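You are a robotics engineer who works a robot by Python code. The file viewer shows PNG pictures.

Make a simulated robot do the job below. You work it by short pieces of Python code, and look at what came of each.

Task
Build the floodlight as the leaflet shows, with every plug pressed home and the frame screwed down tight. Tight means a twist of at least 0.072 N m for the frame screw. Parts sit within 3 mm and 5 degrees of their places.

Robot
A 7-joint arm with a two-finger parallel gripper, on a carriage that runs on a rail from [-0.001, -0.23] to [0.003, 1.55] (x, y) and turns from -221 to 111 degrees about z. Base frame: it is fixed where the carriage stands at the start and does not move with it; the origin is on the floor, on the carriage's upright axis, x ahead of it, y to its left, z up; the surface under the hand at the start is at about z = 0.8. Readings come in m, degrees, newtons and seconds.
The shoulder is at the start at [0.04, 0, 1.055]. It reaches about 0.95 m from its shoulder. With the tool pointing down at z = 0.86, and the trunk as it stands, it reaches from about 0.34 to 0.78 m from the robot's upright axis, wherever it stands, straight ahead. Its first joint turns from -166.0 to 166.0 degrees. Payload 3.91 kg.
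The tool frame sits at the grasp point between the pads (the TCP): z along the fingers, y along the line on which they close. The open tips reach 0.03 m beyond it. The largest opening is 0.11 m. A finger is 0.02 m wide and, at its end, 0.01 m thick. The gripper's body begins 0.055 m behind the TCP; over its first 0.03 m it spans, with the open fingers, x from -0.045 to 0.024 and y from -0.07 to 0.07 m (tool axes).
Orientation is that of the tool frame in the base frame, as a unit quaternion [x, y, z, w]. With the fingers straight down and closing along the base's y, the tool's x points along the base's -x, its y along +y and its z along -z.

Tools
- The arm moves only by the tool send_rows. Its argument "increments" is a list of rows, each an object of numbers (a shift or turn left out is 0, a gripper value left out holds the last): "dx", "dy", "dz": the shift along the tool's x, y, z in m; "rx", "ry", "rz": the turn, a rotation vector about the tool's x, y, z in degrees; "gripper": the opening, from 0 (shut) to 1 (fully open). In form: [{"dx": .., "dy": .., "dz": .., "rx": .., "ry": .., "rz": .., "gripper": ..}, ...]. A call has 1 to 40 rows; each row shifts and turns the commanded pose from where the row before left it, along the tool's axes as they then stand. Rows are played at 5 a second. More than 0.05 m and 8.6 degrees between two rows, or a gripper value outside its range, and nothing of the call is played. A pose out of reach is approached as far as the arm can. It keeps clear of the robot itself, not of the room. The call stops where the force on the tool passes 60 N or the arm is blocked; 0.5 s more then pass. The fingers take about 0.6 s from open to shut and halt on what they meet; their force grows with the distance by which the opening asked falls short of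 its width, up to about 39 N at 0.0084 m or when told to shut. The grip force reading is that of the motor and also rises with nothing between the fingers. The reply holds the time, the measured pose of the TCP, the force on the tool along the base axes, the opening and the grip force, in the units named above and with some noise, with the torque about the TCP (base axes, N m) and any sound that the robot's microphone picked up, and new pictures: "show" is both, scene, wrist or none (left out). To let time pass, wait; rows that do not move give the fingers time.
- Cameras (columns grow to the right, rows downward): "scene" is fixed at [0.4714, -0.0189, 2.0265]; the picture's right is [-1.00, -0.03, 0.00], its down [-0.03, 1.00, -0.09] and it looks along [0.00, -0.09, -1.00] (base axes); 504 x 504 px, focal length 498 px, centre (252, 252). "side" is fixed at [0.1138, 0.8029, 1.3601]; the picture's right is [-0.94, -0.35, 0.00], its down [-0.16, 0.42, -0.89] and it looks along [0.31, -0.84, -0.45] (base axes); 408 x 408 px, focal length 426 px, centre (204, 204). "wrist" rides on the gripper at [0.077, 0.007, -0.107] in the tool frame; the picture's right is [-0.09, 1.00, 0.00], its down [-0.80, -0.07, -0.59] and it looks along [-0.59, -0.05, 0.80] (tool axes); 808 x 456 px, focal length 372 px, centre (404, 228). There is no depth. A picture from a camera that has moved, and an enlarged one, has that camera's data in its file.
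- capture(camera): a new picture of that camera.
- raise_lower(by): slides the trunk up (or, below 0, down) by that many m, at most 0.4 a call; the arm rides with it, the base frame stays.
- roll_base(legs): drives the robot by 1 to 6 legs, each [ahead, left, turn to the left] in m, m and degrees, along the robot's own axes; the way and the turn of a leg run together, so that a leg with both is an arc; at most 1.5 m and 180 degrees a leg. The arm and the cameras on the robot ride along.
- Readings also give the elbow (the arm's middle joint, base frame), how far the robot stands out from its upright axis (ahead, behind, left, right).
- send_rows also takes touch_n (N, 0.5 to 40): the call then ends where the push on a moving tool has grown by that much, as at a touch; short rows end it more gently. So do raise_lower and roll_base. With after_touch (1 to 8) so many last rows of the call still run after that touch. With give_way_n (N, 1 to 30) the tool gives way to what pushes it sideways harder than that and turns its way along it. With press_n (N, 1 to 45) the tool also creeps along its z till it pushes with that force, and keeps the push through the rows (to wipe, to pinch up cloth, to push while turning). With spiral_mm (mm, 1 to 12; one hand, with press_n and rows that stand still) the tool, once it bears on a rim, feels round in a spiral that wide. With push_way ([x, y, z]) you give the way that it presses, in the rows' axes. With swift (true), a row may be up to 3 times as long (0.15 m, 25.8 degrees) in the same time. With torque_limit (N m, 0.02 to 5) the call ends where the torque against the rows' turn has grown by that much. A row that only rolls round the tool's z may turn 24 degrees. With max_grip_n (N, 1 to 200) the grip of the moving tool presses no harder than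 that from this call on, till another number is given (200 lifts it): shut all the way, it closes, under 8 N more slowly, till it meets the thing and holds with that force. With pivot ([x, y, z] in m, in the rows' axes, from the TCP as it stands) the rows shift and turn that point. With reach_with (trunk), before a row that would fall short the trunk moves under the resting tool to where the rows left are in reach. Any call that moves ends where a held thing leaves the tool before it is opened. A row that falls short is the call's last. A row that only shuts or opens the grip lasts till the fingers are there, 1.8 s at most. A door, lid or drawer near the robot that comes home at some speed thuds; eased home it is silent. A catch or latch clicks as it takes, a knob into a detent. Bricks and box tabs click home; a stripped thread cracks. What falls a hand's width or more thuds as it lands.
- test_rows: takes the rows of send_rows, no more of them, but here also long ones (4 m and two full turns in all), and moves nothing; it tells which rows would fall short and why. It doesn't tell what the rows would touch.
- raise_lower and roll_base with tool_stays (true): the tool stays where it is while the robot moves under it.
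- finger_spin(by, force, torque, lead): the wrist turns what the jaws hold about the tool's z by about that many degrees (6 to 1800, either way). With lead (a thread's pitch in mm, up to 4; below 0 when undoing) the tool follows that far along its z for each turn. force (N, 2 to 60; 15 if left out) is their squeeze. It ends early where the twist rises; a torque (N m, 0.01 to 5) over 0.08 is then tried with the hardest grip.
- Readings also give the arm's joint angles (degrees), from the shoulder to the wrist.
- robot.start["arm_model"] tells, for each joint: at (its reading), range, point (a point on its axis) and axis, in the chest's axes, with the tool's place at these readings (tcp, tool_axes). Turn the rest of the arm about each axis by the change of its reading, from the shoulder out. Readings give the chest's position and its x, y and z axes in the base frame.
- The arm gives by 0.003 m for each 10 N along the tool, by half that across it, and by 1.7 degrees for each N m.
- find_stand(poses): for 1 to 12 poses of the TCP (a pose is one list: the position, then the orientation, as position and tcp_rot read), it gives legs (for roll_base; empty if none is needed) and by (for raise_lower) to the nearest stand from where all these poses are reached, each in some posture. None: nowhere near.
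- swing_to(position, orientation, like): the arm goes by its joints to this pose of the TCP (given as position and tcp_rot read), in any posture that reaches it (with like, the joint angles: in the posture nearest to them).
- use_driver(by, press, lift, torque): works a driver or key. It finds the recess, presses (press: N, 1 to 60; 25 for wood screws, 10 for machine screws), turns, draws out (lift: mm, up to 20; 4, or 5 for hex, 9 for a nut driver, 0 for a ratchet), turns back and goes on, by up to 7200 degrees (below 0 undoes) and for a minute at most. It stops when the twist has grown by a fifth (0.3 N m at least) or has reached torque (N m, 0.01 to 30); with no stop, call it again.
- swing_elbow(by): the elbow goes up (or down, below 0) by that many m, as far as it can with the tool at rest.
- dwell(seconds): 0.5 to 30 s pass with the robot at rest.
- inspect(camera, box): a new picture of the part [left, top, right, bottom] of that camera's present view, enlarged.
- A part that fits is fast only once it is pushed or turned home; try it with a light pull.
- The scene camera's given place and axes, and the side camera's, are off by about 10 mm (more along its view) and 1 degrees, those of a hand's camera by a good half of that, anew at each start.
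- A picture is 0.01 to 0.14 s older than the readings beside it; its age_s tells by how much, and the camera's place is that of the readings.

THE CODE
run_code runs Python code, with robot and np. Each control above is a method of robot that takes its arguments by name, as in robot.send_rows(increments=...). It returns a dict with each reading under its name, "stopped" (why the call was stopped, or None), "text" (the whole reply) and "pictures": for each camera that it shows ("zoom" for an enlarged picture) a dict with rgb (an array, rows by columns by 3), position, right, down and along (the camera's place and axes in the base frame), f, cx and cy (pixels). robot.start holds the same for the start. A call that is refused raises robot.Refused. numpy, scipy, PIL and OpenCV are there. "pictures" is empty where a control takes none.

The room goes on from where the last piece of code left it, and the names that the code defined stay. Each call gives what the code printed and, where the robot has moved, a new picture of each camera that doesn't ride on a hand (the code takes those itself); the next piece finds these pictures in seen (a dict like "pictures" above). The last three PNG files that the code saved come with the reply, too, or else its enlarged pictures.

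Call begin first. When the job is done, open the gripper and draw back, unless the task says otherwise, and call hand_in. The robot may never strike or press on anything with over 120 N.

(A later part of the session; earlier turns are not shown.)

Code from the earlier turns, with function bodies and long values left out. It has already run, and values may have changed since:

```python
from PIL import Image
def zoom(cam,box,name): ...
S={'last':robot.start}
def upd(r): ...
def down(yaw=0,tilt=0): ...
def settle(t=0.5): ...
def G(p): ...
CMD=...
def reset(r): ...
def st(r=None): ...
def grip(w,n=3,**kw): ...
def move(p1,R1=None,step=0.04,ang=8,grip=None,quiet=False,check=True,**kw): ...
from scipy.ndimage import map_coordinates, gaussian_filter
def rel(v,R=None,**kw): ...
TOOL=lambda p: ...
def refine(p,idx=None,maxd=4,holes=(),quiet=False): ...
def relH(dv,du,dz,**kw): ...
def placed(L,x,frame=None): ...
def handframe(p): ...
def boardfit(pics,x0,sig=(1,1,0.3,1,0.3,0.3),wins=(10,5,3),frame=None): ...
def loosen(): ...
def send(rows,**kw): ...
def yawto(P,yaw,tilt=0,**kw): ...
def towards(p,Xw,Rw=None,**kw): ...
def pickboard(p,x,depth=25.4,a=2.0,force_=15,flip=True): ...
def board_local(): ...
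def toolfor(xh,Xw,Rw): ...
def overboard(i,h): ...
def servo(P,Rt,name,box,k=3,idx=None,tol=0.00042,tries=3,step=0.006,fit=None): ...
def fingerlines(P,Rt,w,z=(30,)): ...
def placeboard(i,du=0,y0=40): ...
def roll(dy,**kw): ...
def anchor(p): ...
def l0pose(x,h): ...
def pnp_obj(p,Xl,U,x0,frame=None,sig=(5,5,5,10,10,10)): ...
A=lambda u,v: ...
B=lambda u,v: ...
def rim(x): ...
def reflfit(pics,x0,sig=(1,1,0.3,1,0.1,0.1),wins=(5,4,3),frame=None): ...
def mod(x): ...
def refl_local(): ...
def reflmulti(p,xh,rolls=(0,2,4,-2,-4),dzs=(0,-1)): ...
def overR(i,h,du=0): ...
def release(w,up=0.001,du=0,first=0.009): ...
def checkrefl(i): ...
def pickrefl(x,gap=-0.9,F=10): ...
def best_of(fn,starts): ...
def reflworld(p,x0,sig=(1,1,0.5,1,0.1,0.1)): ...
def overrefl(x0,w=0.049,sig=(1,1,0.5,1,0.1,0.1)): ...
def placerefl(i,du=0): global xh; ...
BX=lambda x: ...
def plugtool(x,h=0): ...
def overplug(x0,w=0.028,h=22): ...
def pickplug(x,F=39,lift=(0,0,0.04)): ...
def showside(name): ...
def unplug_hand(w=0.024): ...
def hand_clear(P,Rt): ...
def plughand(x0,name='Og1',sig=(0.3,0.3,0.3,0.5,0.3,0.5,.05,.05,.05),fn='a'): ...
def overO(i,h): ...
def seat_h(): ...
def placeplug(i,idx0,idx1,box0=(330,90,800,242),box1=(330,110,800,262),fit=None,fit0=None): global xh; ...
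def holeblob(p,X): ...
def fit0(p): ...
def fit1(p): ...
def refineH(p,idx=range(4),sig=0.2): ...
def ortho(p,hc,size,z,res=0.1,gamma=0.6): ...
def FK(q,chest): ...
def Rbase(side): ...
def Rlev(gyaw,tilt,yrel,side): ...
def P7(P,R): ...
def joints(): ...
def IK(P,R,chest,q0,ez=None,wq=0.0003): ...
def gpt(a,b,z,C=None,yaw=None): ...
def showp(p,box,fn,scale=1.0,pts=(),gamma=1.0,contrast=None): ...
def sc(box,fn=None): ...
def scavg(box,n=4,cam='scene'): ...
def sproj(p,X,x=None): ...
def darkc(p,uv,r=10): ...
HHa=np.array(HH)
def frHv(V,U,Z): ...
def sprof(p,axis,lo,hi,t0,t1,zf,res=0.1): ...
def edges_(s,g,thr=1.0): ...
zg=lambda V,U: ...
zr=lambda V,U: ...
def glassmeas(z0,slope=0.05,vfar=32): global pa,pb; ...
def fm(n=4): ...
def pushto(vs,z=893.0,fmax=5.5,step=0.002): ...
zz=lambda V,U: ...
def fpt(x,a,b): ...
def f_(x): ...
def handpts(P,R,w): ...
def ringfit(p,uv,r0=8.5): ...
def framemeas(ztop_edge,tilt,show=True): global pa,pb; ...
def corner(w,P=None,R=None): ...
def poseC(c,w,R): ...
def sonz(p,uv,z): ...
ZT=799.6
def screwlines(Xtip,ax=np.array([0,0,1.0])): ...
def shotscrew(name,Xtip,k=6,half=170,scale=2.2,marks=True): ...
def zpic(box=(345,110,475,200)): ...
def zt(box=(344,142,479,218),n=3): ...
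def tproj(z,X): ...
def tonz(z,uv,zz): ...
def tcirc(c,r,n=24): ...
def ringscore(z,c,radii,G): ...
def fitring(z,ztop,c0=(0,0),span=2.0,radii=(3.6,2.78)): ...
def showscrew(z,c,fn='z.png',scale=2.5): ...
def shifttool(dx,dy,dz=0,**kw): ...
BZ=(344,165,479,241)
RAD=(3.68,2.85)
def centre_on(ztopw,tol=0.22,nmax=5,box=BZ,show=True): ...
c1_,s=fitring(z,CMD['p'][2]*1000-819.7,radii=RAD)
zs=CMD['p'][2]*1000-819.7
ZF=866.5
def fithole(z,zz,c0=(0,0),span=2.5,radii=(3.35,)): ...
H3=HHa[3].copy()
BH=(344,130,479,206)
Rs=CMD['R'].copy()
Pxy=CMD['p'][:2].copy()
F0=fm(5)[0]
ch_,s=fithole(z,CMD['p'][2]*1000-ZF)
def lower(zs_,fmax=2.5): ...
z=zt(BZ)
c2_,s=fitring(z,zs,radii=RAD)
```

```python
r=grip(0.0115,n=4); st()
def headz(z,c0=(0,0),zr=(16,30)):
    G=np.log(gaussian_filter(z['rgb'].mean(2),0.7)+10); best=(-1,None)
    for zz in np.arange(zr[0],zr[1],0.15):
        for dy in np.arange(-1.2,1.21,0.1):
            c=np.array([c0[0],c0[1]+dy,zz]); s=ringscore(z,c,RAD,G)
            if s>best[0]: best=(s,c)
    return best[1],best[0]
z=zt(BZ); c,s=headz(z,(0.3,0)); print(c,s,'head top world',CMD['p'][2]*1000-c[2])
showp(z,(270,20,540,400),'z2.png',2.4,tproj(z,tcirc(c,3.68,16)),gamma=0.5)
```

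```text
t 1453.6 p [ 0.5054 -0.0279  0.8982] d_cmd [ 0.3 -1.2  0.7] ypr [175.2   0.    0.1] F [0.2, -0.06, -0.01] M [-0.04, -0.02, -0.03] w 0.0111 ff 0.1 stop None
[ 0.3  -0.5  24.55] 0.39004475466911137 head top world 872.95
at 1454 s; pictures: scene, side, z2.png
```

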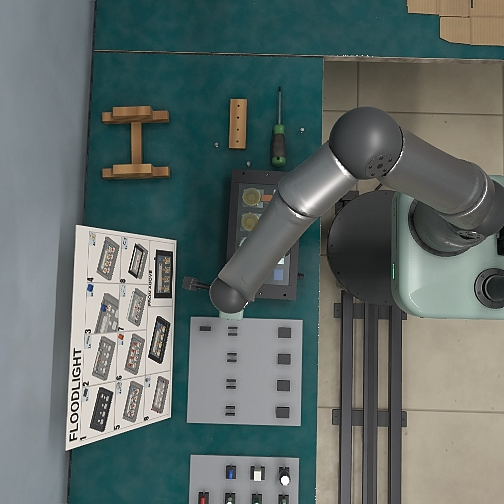

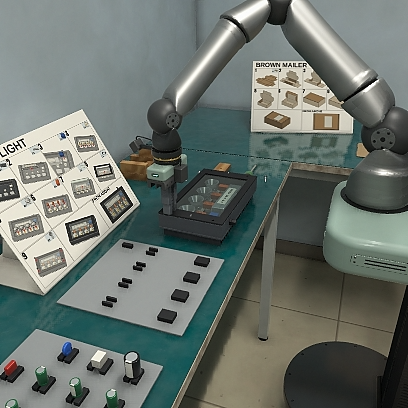

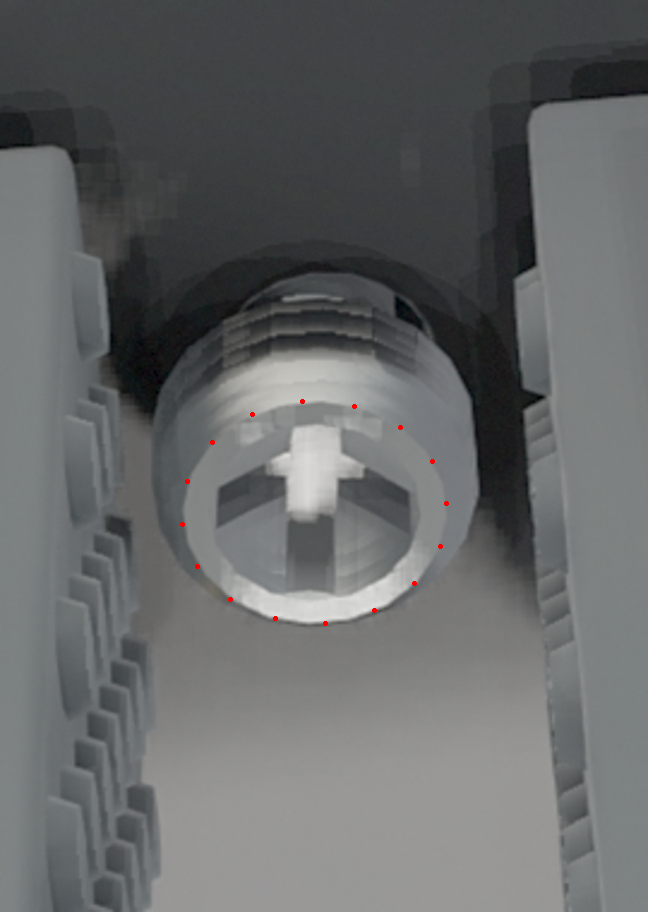

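```python
shifttool(0.2,-0.35,-0.9,quiet=True); settle(0.5)
print(CMD['p'])
r=robot.finger_spin(by=360,force=15,torque=0.1,lead=0.8); print(r['text']); upd(r)
```

```text
[ 0.5053 -0.0264  0.8984]
time: 1470.9
position: [0.5053, -0.0256, 0.8995]
tcp_rot: [0.045, 0.999, -0.002, 0.001]
ft_force: [-0.8, 0.8, 0.1]
mean force: [-0.03, 0.08, -0.17]
moment: [0.01, -0.02, 0.0]
grip_width: 0.0147
finger_force: 0.0
joint angles: [-19.8, 33.0, 0.9, 107.6, -1.1, 39.4, 26.5]
elbow: [0.2651, -0.1193, 1.3593]
trunk travel left (down, up): [-0.505, 0.085]
robot x, y, heading: [0.0005, -0.1956, -0.1]
stands out: [0.562, 0.209, 1.961, 0.24]
chest position: [-0.0007, -0.2004, 1.0613]
chest axes: [[1.0, 0.0, 0.0], [0.0, 1.0, 0.0], [0.0, 0.0, 1.0]]
fingers rolled: 360.0
strokes: 3
at 1471 s; pictures: scene, side
```

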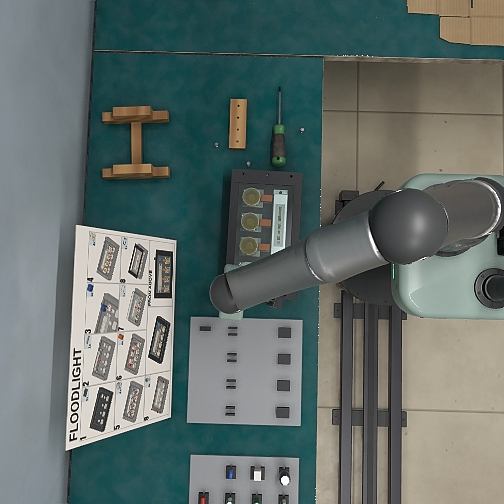

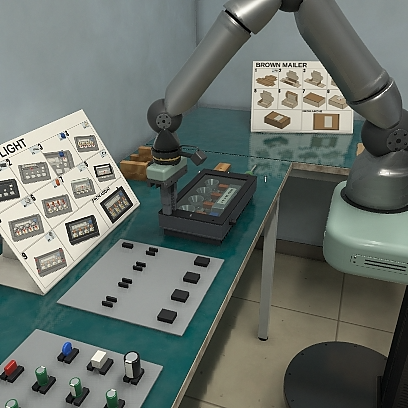

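```python
def resync(r):
    upd(r); reset(r)
    R=CMD['R']; y=np.degrees(np.arctan2(-R[1,0],-R[0,0]))
    pp=r['joint angles']; d=np.degrees(np.arctan2(CMD['p'][1]-r['robot x, y, heading'][1],CMD['p'][0]))
    est=d-pp[6]
    S['yaw']=y+360*round((est-y)/360); return S['yaw']
print(resync(r))
z=zt(BZ); c,s=headz(z,(0.0,0),(20,30)); print(c,s,CMD['p'])
showp(z,(200,20,600,400),'z2.png',2.0,tproj(z,tcirc(c,3.68,16)),gamma=0.5)
grip(0.02,n=2)
rel([0,0,0.03])
BS=[155,185,223,253]
q3a=scavg(BS,4,'side')
showp(q3a,(20,100,260,260),'d.png',4.0,gamma=0.7)
```

```text
-5.158051298604228
[ 0.   -0.1  25.25] 0.4775407859512906 [ 0.5053 -0.0256  0.8995]
t 1472.6 p [ 0.5049 -0.0258  0.9283] d_cmd [-0.2 -0.1 -0.7] ypr [-5.2 -0.1 -0.2] F [0.1, 0.2, 0.1] M [-0.02, 0.01, -0.01] w 0.0202 ff 0.1 stop None
at 1473 s; pictures: scene, side, z2.png, d.png
```

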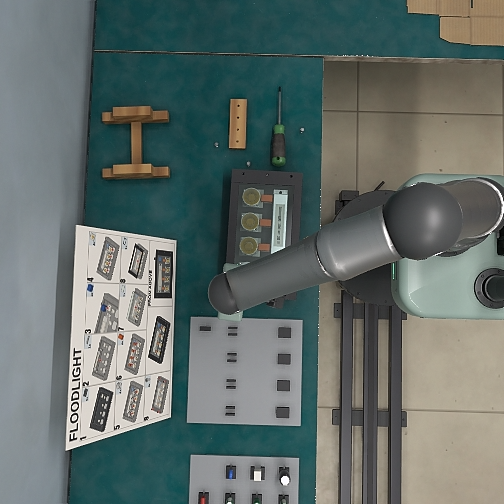

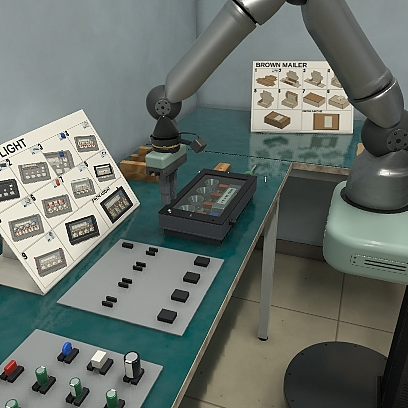

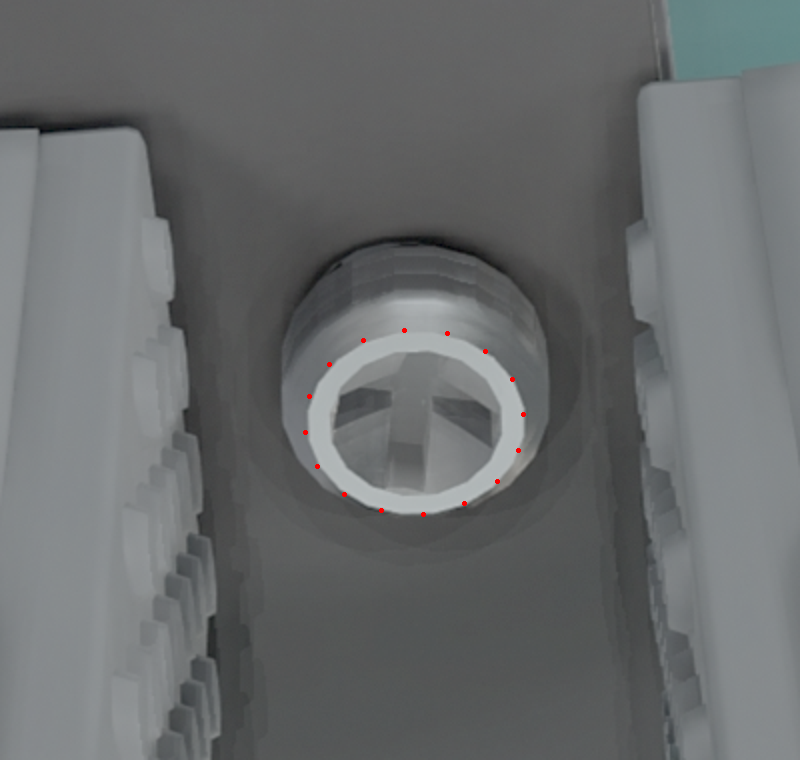

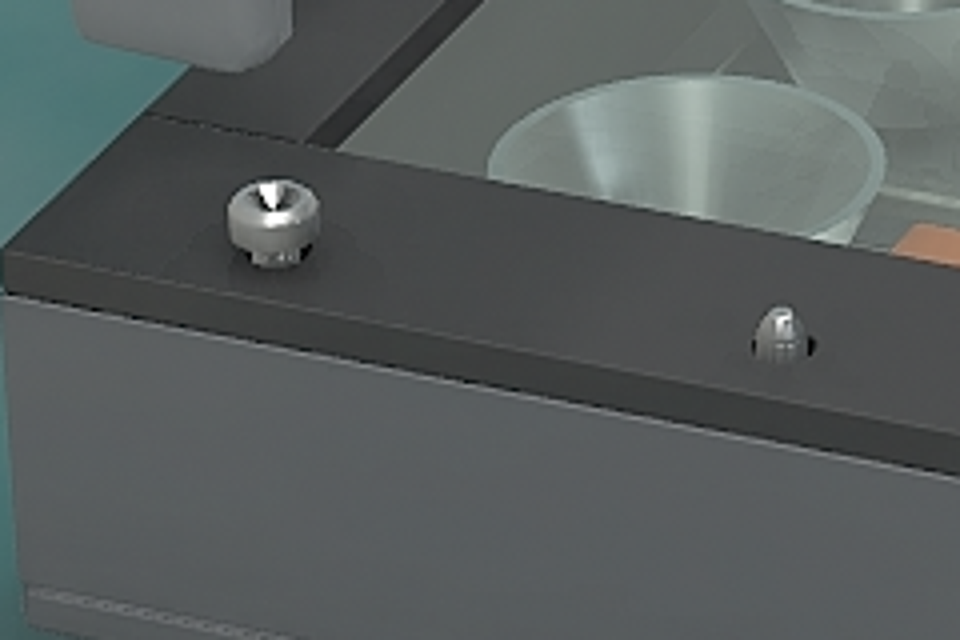

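```python
rel([0,0,-0.03]); settle(0.5)
z=zt(BZ); c,s=headz(z,(0.0,0),(20,30)); print(c,s,CMD['p'])
r=robot.finger_spin(by=360,force=15,torque=0.1,lead=0.8); print(r['text'])
print(resync(r))
z=zt(BZ); c,s=headz(z,(0.0,0),(20,30)); print(c,s,CMD['p'])
grip(0.02,n=2)
rel([0,0,0.03])
q3b=scavg(BS,4,'side')
a=np.hstack([q['rgb'][125:190,55:125] for q in (q3a,q3b)])
Image.fromarray((np.clip(a/255,0,1)**0.7*255).astype(np.uint8)).resize((140*8,65*8),Image.BICUBIC).save('d.png')
```

```text
t 1473.3 p [ 0.5052 -0.027   0.8996] d_cmd [ 0.1 -0.9  0.4] ypr [-5.2 -0.1 -0.2] F [0.0, 0.2, -0.3] M [0.01, -0.06, 0.01] w 0.0202 ff 0.1 stop None
[ 0.  -0.2 25.7] 0.4780811682687349 [ 0.5051 -0.0261  0.8992]
time: 1490.3
position: [0.505, -0.0272, 0.8993]
tcp_rot: [0.999, -0.044, 0.0, -0.002]
ft_force: [-0.6, 1.1, -0.1]
mean force: [-0.19, -0.13, -0.15]
moment: [-0.01, 0.01, 0.0]
grip_width: 0.0148
finger_force: 0.1
joint angles: [-55.3, 42.5, -46.5, 107.7, 41.4, 48.2, 172.2]
elbow: [0.219, 0.0125, 1.3215]
trunk travel left (down, up): [-0.505, 0.085]
robot x, y, heading: [0.0005, -0.1956, -0.1]
stands out: [0.608, 0.209, 1.961, 0.24]
chest position: [-0.0007, -0.2004, 1.0608]
chest axes: [[1.0, 0.0, 0.0], [0.0, 1.0, 0.0], [0.0, 0.0, 1.0]]
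fingers rolled: 360.0
strokes: 3
-185.04379574567596
[ 0.   -0.1  26.45] 0.46079650675960193 [ 0.505  -0.0272  0.8993]
t 1492.0 p [ 0.5049 -0.027   0.9274] d_cmd [-0.1  0.1 -1.1] ypr [175.    0.1  -0.2] F [-0.1, -0.1, 1.1] M [0.01, 0.0, 0.02] w 0.0198 ff 0.0 stop None
at 1492 s; pictures: scene, side, d.png
```

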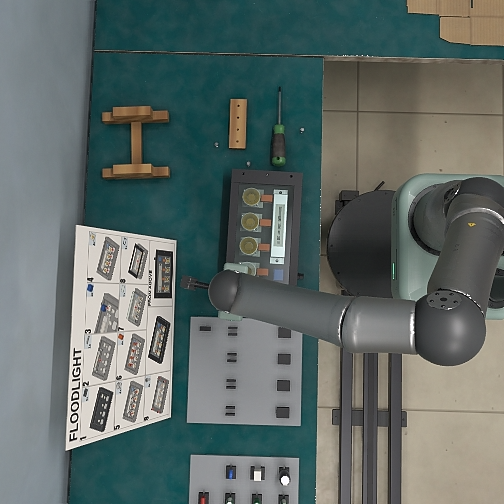

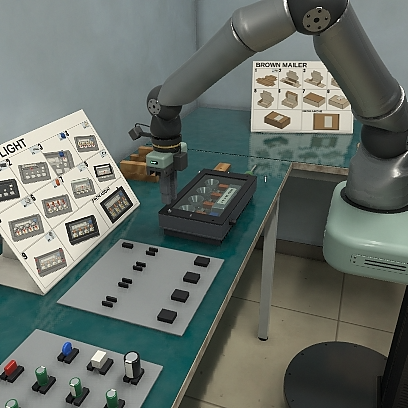

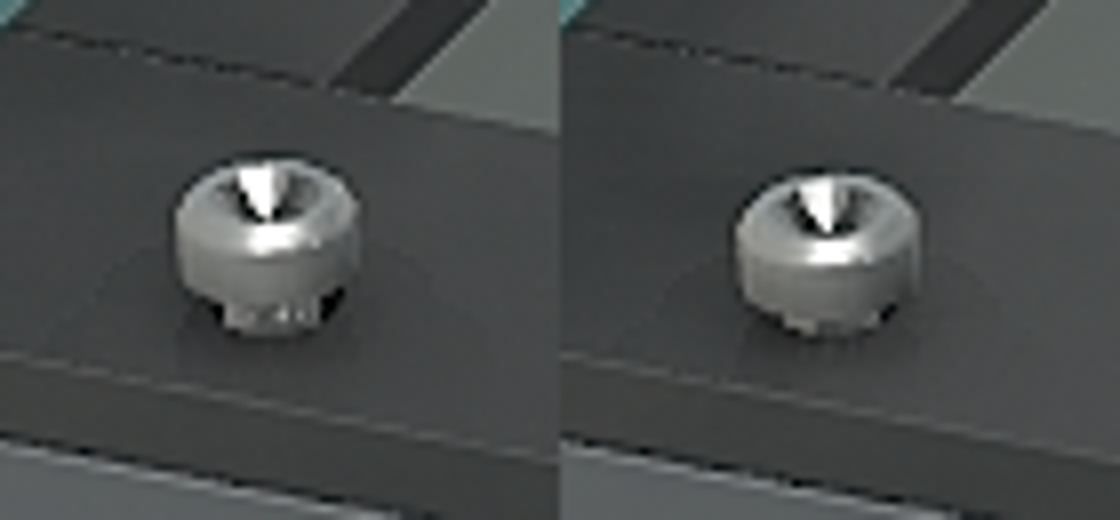

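```python
def pickscrew(xy,yaw=0):
    global zs
    grip(0.020,n=2)
    yawto(np.array([xy[0],xy[1],0.94]),yaw); R=down(yaw); joints()
    move(np.array([xy[0],xy[1],0.858]),R,step=0.01,touch_n=3); settle(0.5)
    z=zt(); c,s=fitring(z,858.0-819.7,span=3.0,radii=RAD); print('hover',c,s)
    if s<0.2 or np.hypot(*c[:2])>2.9: 
        showscrew(z,c); raise Exception('unsure')
    shifttool(c[0],c[1],0,quiet=True)
    move(np.r_[CMD['p'][:2],(ZT+9+30)/1000],R,step=0.003,touch_n=2.5)
    c=centre_on(819.7,tol=0.3,nmax=6,show=False)
    if abs(c[1])>0.65: raise Exception('not centred')
    grip(0.0125,n=3); r=grip(0.005,n=4); st()
    zs=CMD['p'][2]*1000-819.7
    rel([0,0,0.003])
    z=zt(BZ); c2_,s=fitring(z,zs,radii=RAD); print('in hand',c2_,s)
    showscrew(z,c2_); return c2_
rel([0,0,0.03])
yawto(np.array([0.48,-0.1,0.97]),-90); yawto(np.array([0.45,-0.2,0.97]),0); r=joints()
ch0=pickscrew([0.3562,-0.4269])
```

```text
t 1492.6 p [ 0.5054 -0.0269  0.9573] d_cmd [ 0.3  0.1 -0.8] ypr [175.    0.1  -0.3] F [-0.4, 0.5, 0.0] M [0.0, 0.03, 0.01] w 0.0198 ff 0.0 stop None
t 1494.2 p [ 0.4927 -0.063   0.9636] d_cmd [ 0.1  0.4 -0.3] ypr [-137.4    0.     0.3] F [0.0, 0.1, -0.3] M [-0.02, -0.01, 0.0] w 0.0198 ff 0.0 stop None
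t 1495.7 p [ 0.4799 -0.1011  0.9709] d_cmd [-0.1 -0.9  0.7] ypr [-90.   0.   0.] F [-0.9, -0.1, 0.0] M [-0.01, 0.01, -0.03] w 0.0198 ff 0.0 stop None
t 1498.5 p [ 0.4488 -0.2015  0.9701] d_cmd [-1.  -1.2  0.1] ypr [-0.2 -0.1  0. ] F [0.0, -0.5, 0.5] M [0.0, 0.05, 0.0] w 0.0198 ff 0.0 stop None
q [-20.9, 16.7, -23.6, 122.3, 9.8, 42.7, -8.7] elbow [0.1792, -0.1662, 1.4162] wrist [ 0.447 -0.2    1.177] base [0.0005, -0.1956, -0.1] chest [-0.0007, -0.2004, 1.0616]
t 1501.4 p [ 0.3544 -0.4274  0.9411] d_cmd [-1.5 -0.4  0.9] ypr [-0.2 -0.1  0.1] F [0.2, -0.5, 0.7] M [0.02, 0.01, 0.02] w 0.0198 ff 0.1 stop None
q [8.6, 18.8, -30.6, 127.2, 15.7, 37.4, -50.2] elbow [0.1871, -0.243, 1.4114] wrist [ 0.354 -0.427  1.147] base [0.0005, -0.1956, -0.1] chest [-0.0007, -0.2004, 1.0615]
t 1505.2 p [ 0.355  -0.4265  0.8601] d_cmd [-1.   0.3  1.8] ypr [-0.2 -0.1  0. ] F [0.2, -0.1, 0.1] M [0.0, -0.03, 0.01] w 0.0198 ff 0.1 stop None
hover [-1.06  -0.405 38.3  ] 0.4208303398384631
t 1507.9 p [ 0.3566 -0.427   0.8398] d_cmd [-0.4  0.2  1.1] ypr [-0.2 -0.1  0. ] F [0.0, -0.8, -0.1] M [0.01, -0.02, 0.02] w 0.0198 ff 0.1 stop None
  off [ 0.19  0.06 19.05] 0.47
t 1511.0 p [ 0.3567 -0.427   0.8401] d_cmd [-0.3  0.2  1.4] ypr [-0.2 -0.1  0. ] F [-0.01, -0.15, 0.05] M [-0.01, 0.01, -0.01] w 0.0084 ff 15.3 stop None
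t 1511.5 p [ 0.3567 -0.4288  0.8439] d_cmd [-0.3 -1.6  2.2] ypr [-0.2 -0.1  0. ] F [0.4, 0.5, -0.2] M [0.0, 0.01, -0.01] w 0.0084 ff 15.6 stop None
in hand [ 0.25   -0.065  19.0477] 0.36648762916128713
at 1512 s; pictures: scene, side, z.png
```

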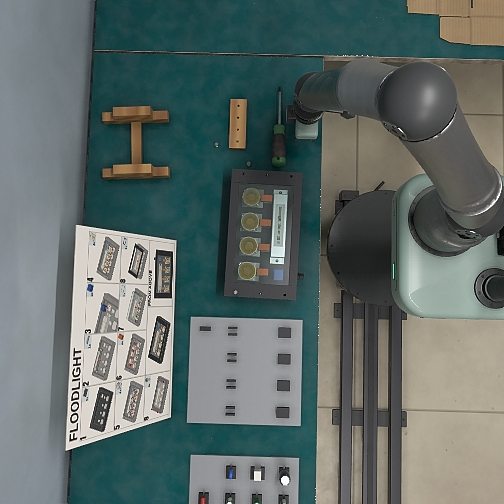

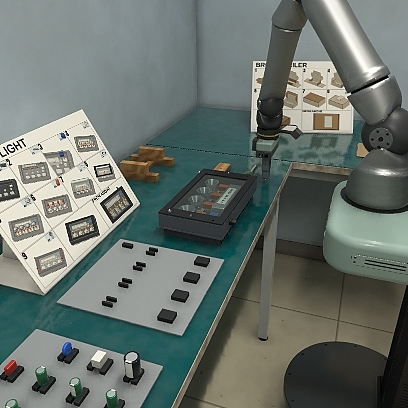

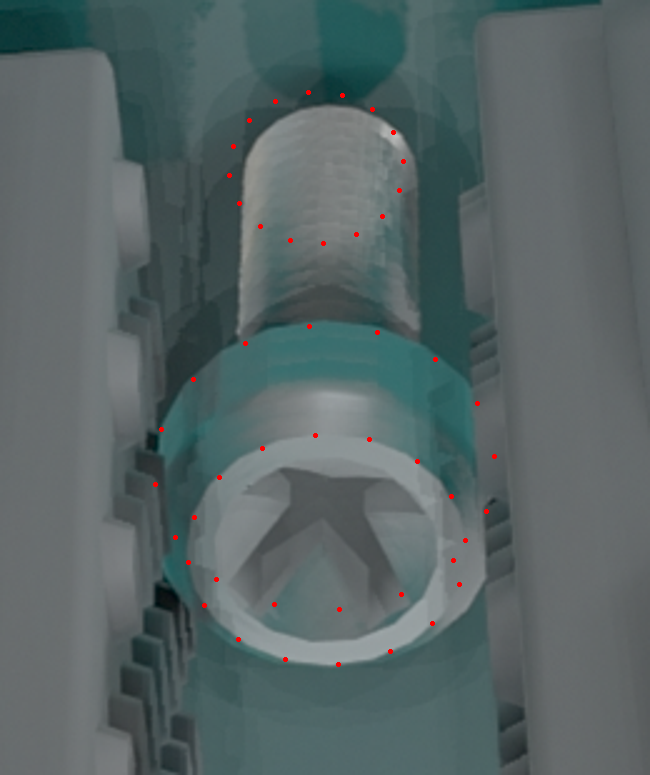

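```python
def rezero(n=8,amp=0.002):
    ds=[]; R=CMD['R'].copy()
    for i in range(n):
        sg=1 if i%2==0 else -1
        rows=[{'dz':-sg*amp},{}]
        r=robot.send_rows(increments=rows)
        tgt=CMD['p']+(R@np.array([0,0,-amp]) if sg>0 else 0)
        ds.append(np.array(r['position'])-tgt)
    ds=np.array(ds); print('bias',(ds.mean(0)*1000).round(2),'sd',(ds.std(0)*1000).round(2))
    CMD['p']=CMD['p']+ds.mean(0); CMD['vp']=0.04
    return ds.mean(0)
def overhole(i,yaw):
    global Pxy,F0
    move(np.r_[CMD['p'][:2],0.930],CMD['R'],step=0.01,quiet=True)
    move(np.r_[HHa[i][:2],0.930],CMD['R'],step=0.012,quiet=True)
    yawto(np.r_[HHa[i][:2],0.9175],yaw); joints()
    rezero()
    move(np.r_[HHa[i][:2],0.9175],down(yaw),quiet=True); settle(0.5)
    z=zt(BZ); c2_,s=fitring(z,zs,radii=RAD); print('in hand',c2_,s)
    z=zt(BH); ch_,s=fithole(z,CMD['p'][2]*1000-ZF,radii=(3.3,)); print('hole',ch_,s)
    showp(z,(270,60,540,400),'z.png',2.4,tproj(z,np.vstack([tcirc(ch_,3.35,16),tcirc(c2_+[0,0,19.6],2.5,16)])),gamma=0.5)
    return c2_,ch_
cs_,ch_=overhole(0,75)
```

```text
t 1518.6 p [ 0.3833 -0.2996  0.9177] d_cmd [ 0.1 -0.3  0.2] ypr [74.9  0.1 -0.2] F [-0.5, -0.5, 0.8] M [-0.01, 0.0, 0.03] w 0.0084 ff 14.7 stop None
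q [7.0, 16.5, -10.0, 133.4, 5.5, 30.3, -96.1] elbow [0.18, -0.2213, 1.4156] wrist [ 0.382 -0.3    1.124] base [0.0005, -0.1956, -0.1] chest [-0.0007, -0.2004, 1.0615]
bias [-0.97 -0.02  0.07] sd [0.48 0.71 0.84]
in hand [ 0.22   -0.125  19.0477] 0.3494593517805279
hole [-0.53  -0.905 51.   ] 0.15898130449832382
at 1524 s; pictures: scene, side, z.png
```

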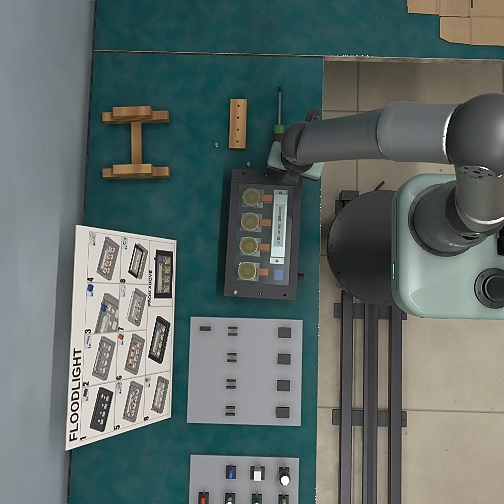

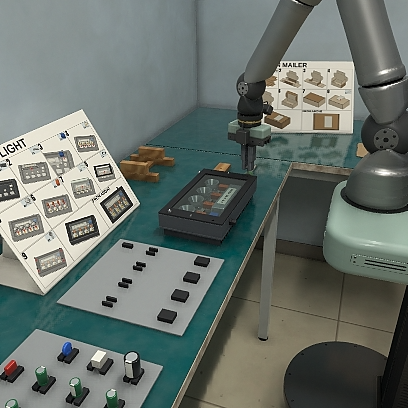

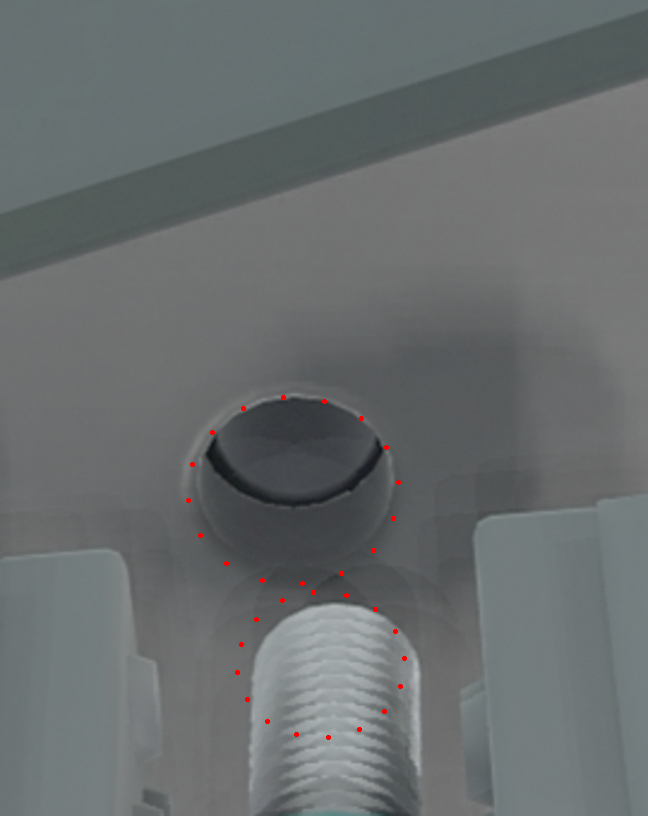

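```python
TIP=np.array([0.15,0.25])
def aimhole(zh=908.5,tol=0.4,nmax=4,tip=None):
    tip=TIP if tip is None else tip
    move(np.r_[CMD['p'][:2],zh/1000],CMD['R'],step=0.002,quiet=True)
    for i in range(nmax):
        settle(0.5)
        z=zt(BH); zz=CMD['p'][2]*1000-ZF
        G=np.log(gaussian_filter(z['rgb'].mean(2),0.7)+10); best=(-1,None)
        a_=np.radians(np.arange(-110,111,5))
        for dx in np.arange(-2,2.01,0.08):
            for dy in np.arange(-2,2.01,0.08):
                c=np.array([dx,dy,zz])
                o_=tproj(z,c+np.c_[3.25*np.cos(a_),3.25*np.sin(a_),0*a_]); i_=tproj(z,c+np.c_[3.0*np.cos(a_),3.0*np.sin(a_),0*a_])
                s=np.clip(map_coordinates(G,[o_[:,1],o_[:,0]],order=1)-map_coordinates(G,[i_[:,1],i_[:,0]],order=1),-0.3,0.3).mean()
                if s>best[0]: best=(s,c)
        s,c=best; e=c[:2]-tip; print('hole',c.round(2),round(s,2),'err',e.round(2))
        if np.abs(e).max()<tol or i==nmax-1: break
        shifttool(e[0]*0.9,e[1]*0.9,quiet=True)
    showp(z,(270,100,540,400),'z.png',2.4,tproj(z,tcirc(c,3.1,16)),gamma=0.5)
    return e
shifttool(-0.4,-1.05,quiet=True)
e=aimhole()
if np.abs(e).max()<0.6:
    Pxy=CMD['p'][:2].copy(); F0=fm(5)[0]
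    zc=lower(np.arange(906.5,897.4,-1.0))
    z=zt(BZ); c2_,s=fitring(z,zs,radii=RAD); print('in hand',c2_,s)
    showp(z,(270,20,540,400),'z2.png',2.0,tproj(z,tcirc(c2_,3.68,16)),gamma=0.5)
```

```text
hole [ 0.   -0.08 42.06] 0.16 err [-0.15 -0.33]
906.5 F tool [0.2 0.2 0.2] z 0.9076 0.0084 []
905.5 F tool [ 0.   0.4 -0.4] z 0.9042 0.0084 []
904.5 F tool [-0.1  0.  -0.1] z 0.9053 0.0084 []
903.5 F tool [-0.2  0.2  0.4] z 0.9048 0.0084 []
902.5 F tool [-0.   0.2 -0.1] z 0.9031 0.0084 []
901.5 F tool [0.4 0.2 0.2] z 0.902 0.0084 []
900.5 F tool [-0.3  0.3  0.3] z 0.8998 0.0084 []
899.5 F tool [0.  0.3 0.2] z 0.899 0.0084 []
898.5 F tool [ 0.1  0.5 -0.1] z 0.8981 0.0084 []
897.5 F tool [ 0.3  0.2 -0.2] z 0.8975 0.0084 []
in hand [ 0.19   -0.125  19.0477] 0.32261757582583706
at 1541 s; pictures: scene, side, z.png, z2.png
```

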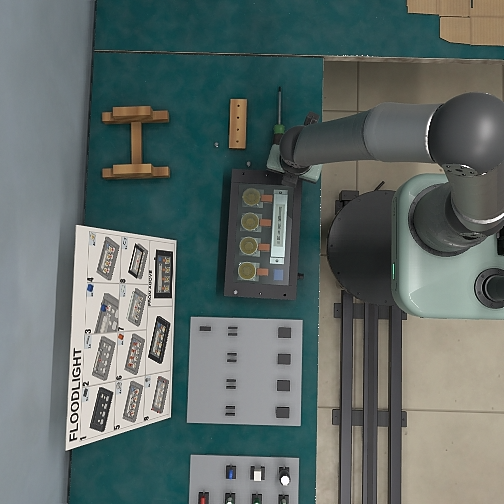

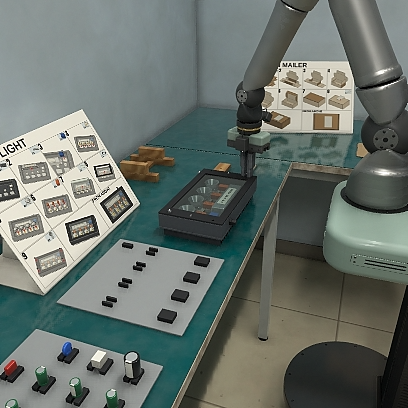

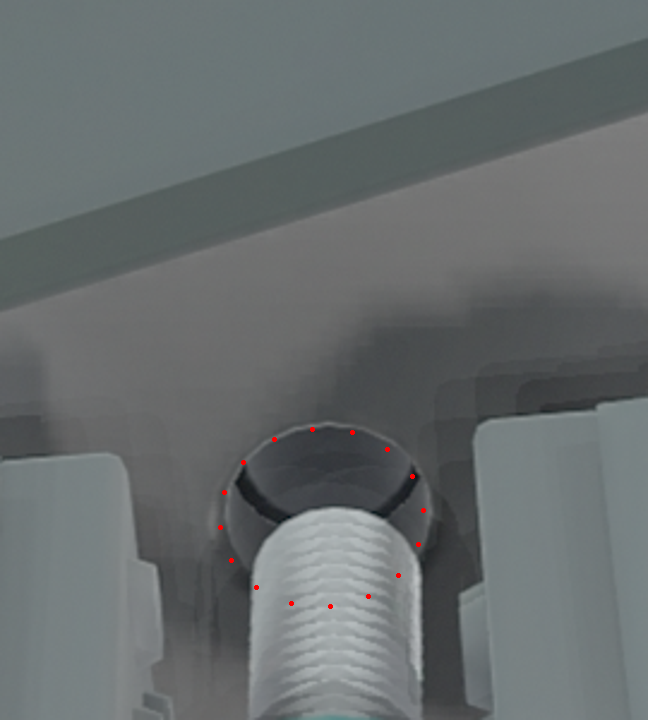

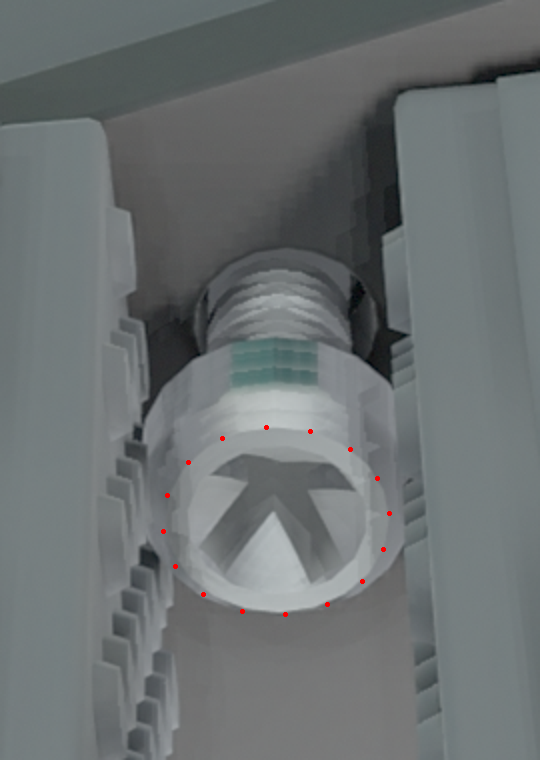

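```python
def startscrew(by=720):
    r=grip(0.0115,n=4)
    z=zt(BZ); c,s=headz(z,(0.1,0),(17,30)); ht=CMD['p'][2]*1000-c[2]; print('dropped',c,round(s,2),'head top',round(ht,1))
    if not (871.5<ht<875.5): 
        showp(z,(200,20,600,400),'z2.png',2.0,tproj(z,tcirc(c,3.68,16)),gamma=0.5); raise Exception('head height')
    grip(0.016,n=2)
    shifttool(0,c[1]*0.7,0,quiet=True)
    move(np.r_[CMD['p'][:2],0.8992],CMD['R'],quiet=True); settle(0.5)
    z=zt(BZ); c0_,s=headz(z,(0.0,0),(20,30)); print('before',c0_,round(s,2))
    r=robot.finger_spin(by=by,force=15,torque=0.1,lead=0.8); print(r['text'].split('chest axes')[1][50:], r['position'], r['joint angles'])
    print('yaw',resync(r))
    z=zt(BZ); c,s=headz(z,(0.0,0),(20,30)); print('after',c,round(s,2),CMD['p'])
    showp(z,(200,20,600,400),'z2.png',1.6,tproj(z,tcirc(c,3.68,16)),gamma=0.5)
    grip(0.02,n=2); rel([0,0,0.035])
startscrew()
BS2=[210,145,278,213]
q0a=scavg(BS2,4,'side'); showp(q0a,(100,100,340,260),'d.png',4.0,gamma=0.7)
```

```text
dropped [ 0.1  0.5 22.7] 0.37 head top 874.8
before [ 0.   0.5 23.9] 0.4
0]]
fingers rolled: 720.0
strokes: 5 [0.3844, -0.2988, 0.8968] [-19.9, 24.5, -40.1, 133.7, 30.6, 30.9, 61.3]
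yaw -105.84741244150285
after [ 0.   -0.1  24.95] 0.44 [ 0.3844 -0.2988  0.8968]
t 1580.6 p [ 0.3849 -0.2987  0.9323] d_cmd [0.3 0.1 0.3] ypr [-105.8   -0.3   -0.1] F [-0.5, 0.4, -0.2] M [-0.01, 0.0, -0.02] w 0.0198 ff 0.0 stop None
at 1581 s; pictures: scene, side, z2.png, d.png
```

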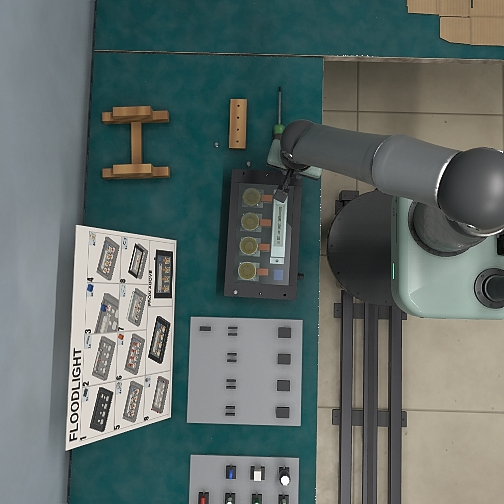

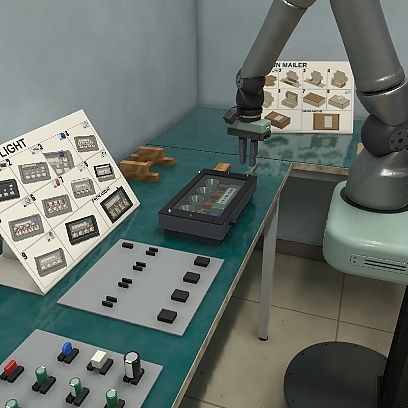

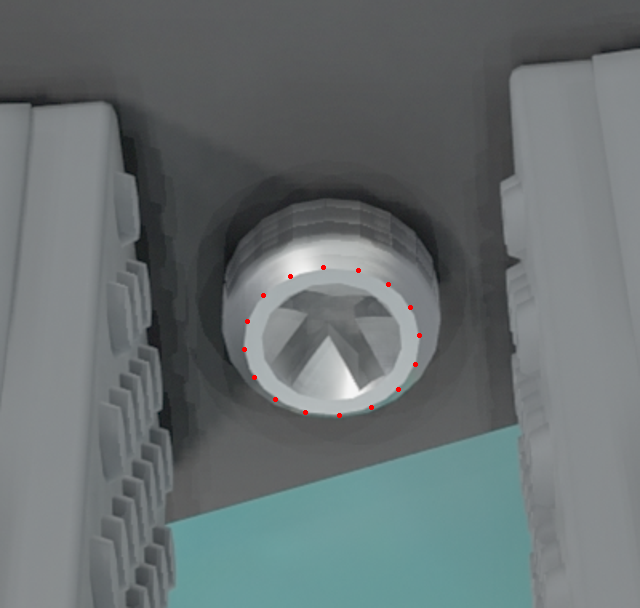

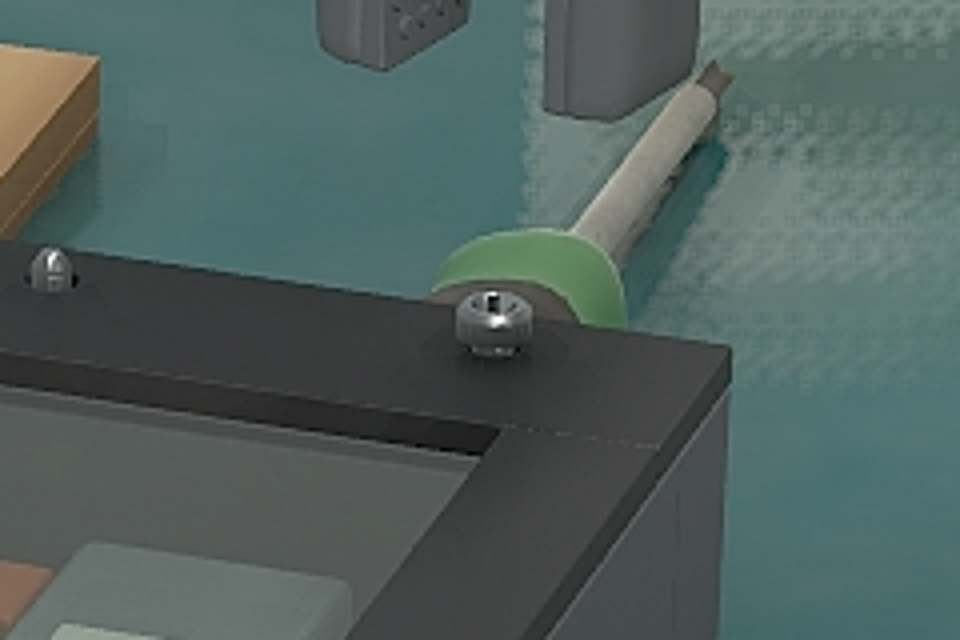

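```python
rel([0,0,0.02])
yawto(np.array([0.45,-0.32,0.96]),0)
ch0=pickscrew([0.4855,-0.3400],88)
```

```text
t 1581.2 p [ 0.3843 -0.2974  0.954 ] d_cmd [-0.2  0.9  1.4] ypr [-105.8   -0.3   -0.1] F [1.1, 0.1, -0.2] M [-0.03, 0.02, 0.01] w 0.0198 ff 0.1 stop None
t 1582.9 p [ 0.4162 -0.3088  0.956 ] d_cmd [-0.8  0.3 -0.2] ypr [-53.    0.2  -0.2] F [0.2, 1.0, 0.1] M [-0.02, -0.01, -0.01] w 0.0198 ff 0.0 stop None
t 1584.8 p [ 0.449  -0.3207  0.9588] d_cmd [-0.8 -0.6 -1. ] ypr [ 0.1  0.2 -0.1] F [-0.3, -0.4, -0.9] M [0.01, -0.02, -0.04] w 0.0198 ff 0.0 stop None
t 1588.1 p [ 0.4849 -0.3395  0.9391] d_cmd [-0.5  0.4 -0.7] ypr [88.1  0.2 -0.1] F [0.4, 0.1, -0.5] M [0.02, 0.02, -0.02] w 0.0198 ff 0.0 stop None
q [16.0, 25.5, -1.8, 112.6, 1.0, 41.7, -106.3] elbow [0.2319, -0.259, 1.385] wrist [ 0.484 -0.341  1.145] base [0.0005, -0.1956, -0.1] chest [-0.0007, -0.2004, 1.0611]
t 1592.0 p [ 0.4849 -0.3416  0.8565] d_cmd [-0.5 -1.4 -1.3] ypr [87.9  0.2 -0.1] F [-0.4, -0.5, -0.4] M [-0.02, -0.02, 0.03] w 0.0198 ff 0.1 stop None
hover [-1.47  -0.065 38.3  ] 0.3363542064112911
t 1594.6 p [ 0.4853 -0.3396  0.8384] d_cmd [-0.2 -0.7 -0.2] ypr [87.9  0.2 -0.1] F [-0.3, 0.8, -0.1] M [-0.01, -0.01, 0.01] w 0.0198 ff 0.0 stop None
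  off [ 0.   -0.1  18.87] 0.35
t 1597.7 p [ 0.4852 -0.3396  0.8385] d_cmd [-0.3 -0.7 -0.1] ypr [87.9  0.2 -0.1] F [0.12, 0.31, -0.12] M [0.0, -0.02, 0.0] w 0.0084 ff 15.1 stop None
t 1598.3 p [ 0.4856 -0.34    0.8403] d_cmd [ 0.1 -1.1 -1.3] ypr [87.9  0.2 -0.1] F [-0.8, 0.4, 0.7] M [-0.02, -0.01, 0.0] w 0.0084 ff 15.2 stop None
in hand [ 0.     -0.09   18.8731] 0.3247276081609821
at 1598 s; pictures: scene, side, z.png
```

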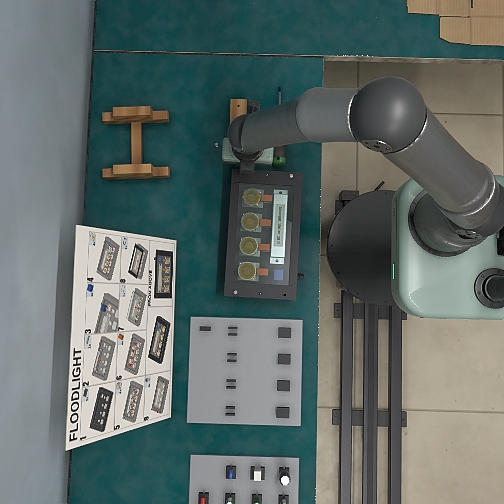

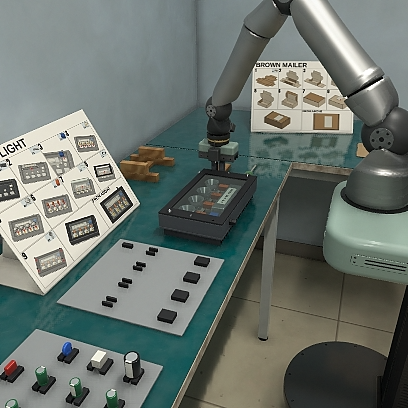

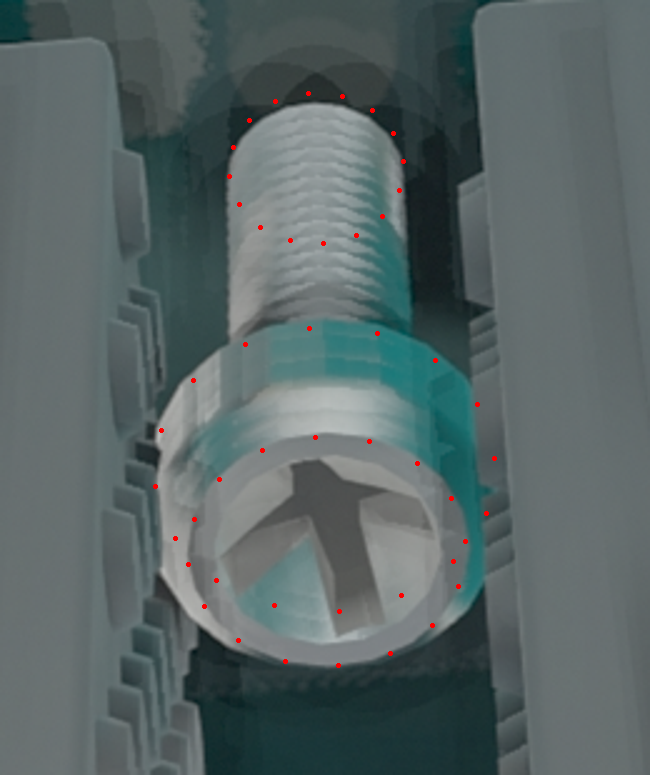

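```python
cs_,ch_=overhole(2,80)
assert np.abs(cs_[:2]-ch0[:2]).max()<0.4
tip=np.array([cs_[0]-0.05,cs_[1]+0.05])
shifttool(ch_[0]+0.2-tip[0],ch_[1]-tip[1],quiet=True)
e=aimhole(tip=tip)
if np.abs(e).max()<0.6:
    Pxy=CMD['p'][:2].copy(); F0=fm(5)[0]
    zc=lower(np.arange(906.5,897.4,-1.0))
    z=zt(BZ); c2_,s=fitring(z,zs,radii=RAD); print('in hand',c2_,s)
    showp(z,(270,20,540,400),'z2.png',2.0,tproj(z,tcirc(c2_,3.68,16)),gamma=0.5)
```

```text
t 1602.4 p [ 0.4943 -0.3042  0.9171] d_cmd [-1.1 -0.7 -0.4] ypr [79.9  0.2 -0.1] F [0.0, -0.4, 0.4] M [0.02, 0.01, 0.02] w 0.0084 ff 15.5 stop None
q [10.3, 28.0, -3.1, 113.3, 2.1, 38.7, -94.6] elbow [0.2495, -0.2387, 1.3778] wrist [ 0.494 -0.304  1.122] base [0.0005, -0.1956, -0.1] chest [-0.0008, -0.2004, 1.0616]
bias [ 0.24 -1.15 -0.18] sd [0.81 0.42 0.74]
in hand [ 0.095  -0.065  18.8731] 0.3703281213705978
hole [-0.5   -1.065 51.   ] 0.1482558782255238
hole [ 0.16  0.48 42.  ] 0.14 err [0.12 0.5 ]
hole [ 0.16  0.48 42.  ] 0.14 err [0.12 0.5 ]
hole [-0.08 -0.48 42.  ] 0.17 err [-0.12 -0.46]
hole [-0.08 -0.48 42.  ] 0.16 err [-0.12 -0.46]
906.5 F tool [-0.2 -0.   0.2] z 0.9076 0.0084 []
905.5 F tool [ 0.3 -0.   0.2] z 0.9044 0.0084 []
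904.5 F tool [-0.5 -0.   0.5] z 0.9041 0.0084 []
903.5 F tool [-0.1  0.1  0.2] z 0.9027 0.0084 []
902.5 F tool [-0.3 -0.1  0.1] z 0.9027 0.0084 []
901.5 F tool [ 0.3 -0.3 -0. ] z 0.9027 0.0084 []
900.5 F tool [ 0.  -0.1 -0.1] z 0.9005 0.0084 []
899.5 F tool [ 0.3 -0.3  0. ] z 0.8993 0.0084 []
898.5 F tool [-0.1 -0.4  0.2] z 0.8976 0.0084 []
897.5 F tool [ 0.1 -0.2 -0.1] z 0.8961 0.0084 []
in hand [ 0.06   -0.06   18.8731] 0.35003603249713583
at 1627 s; pictures: scene, side, z.png, z2.png
```

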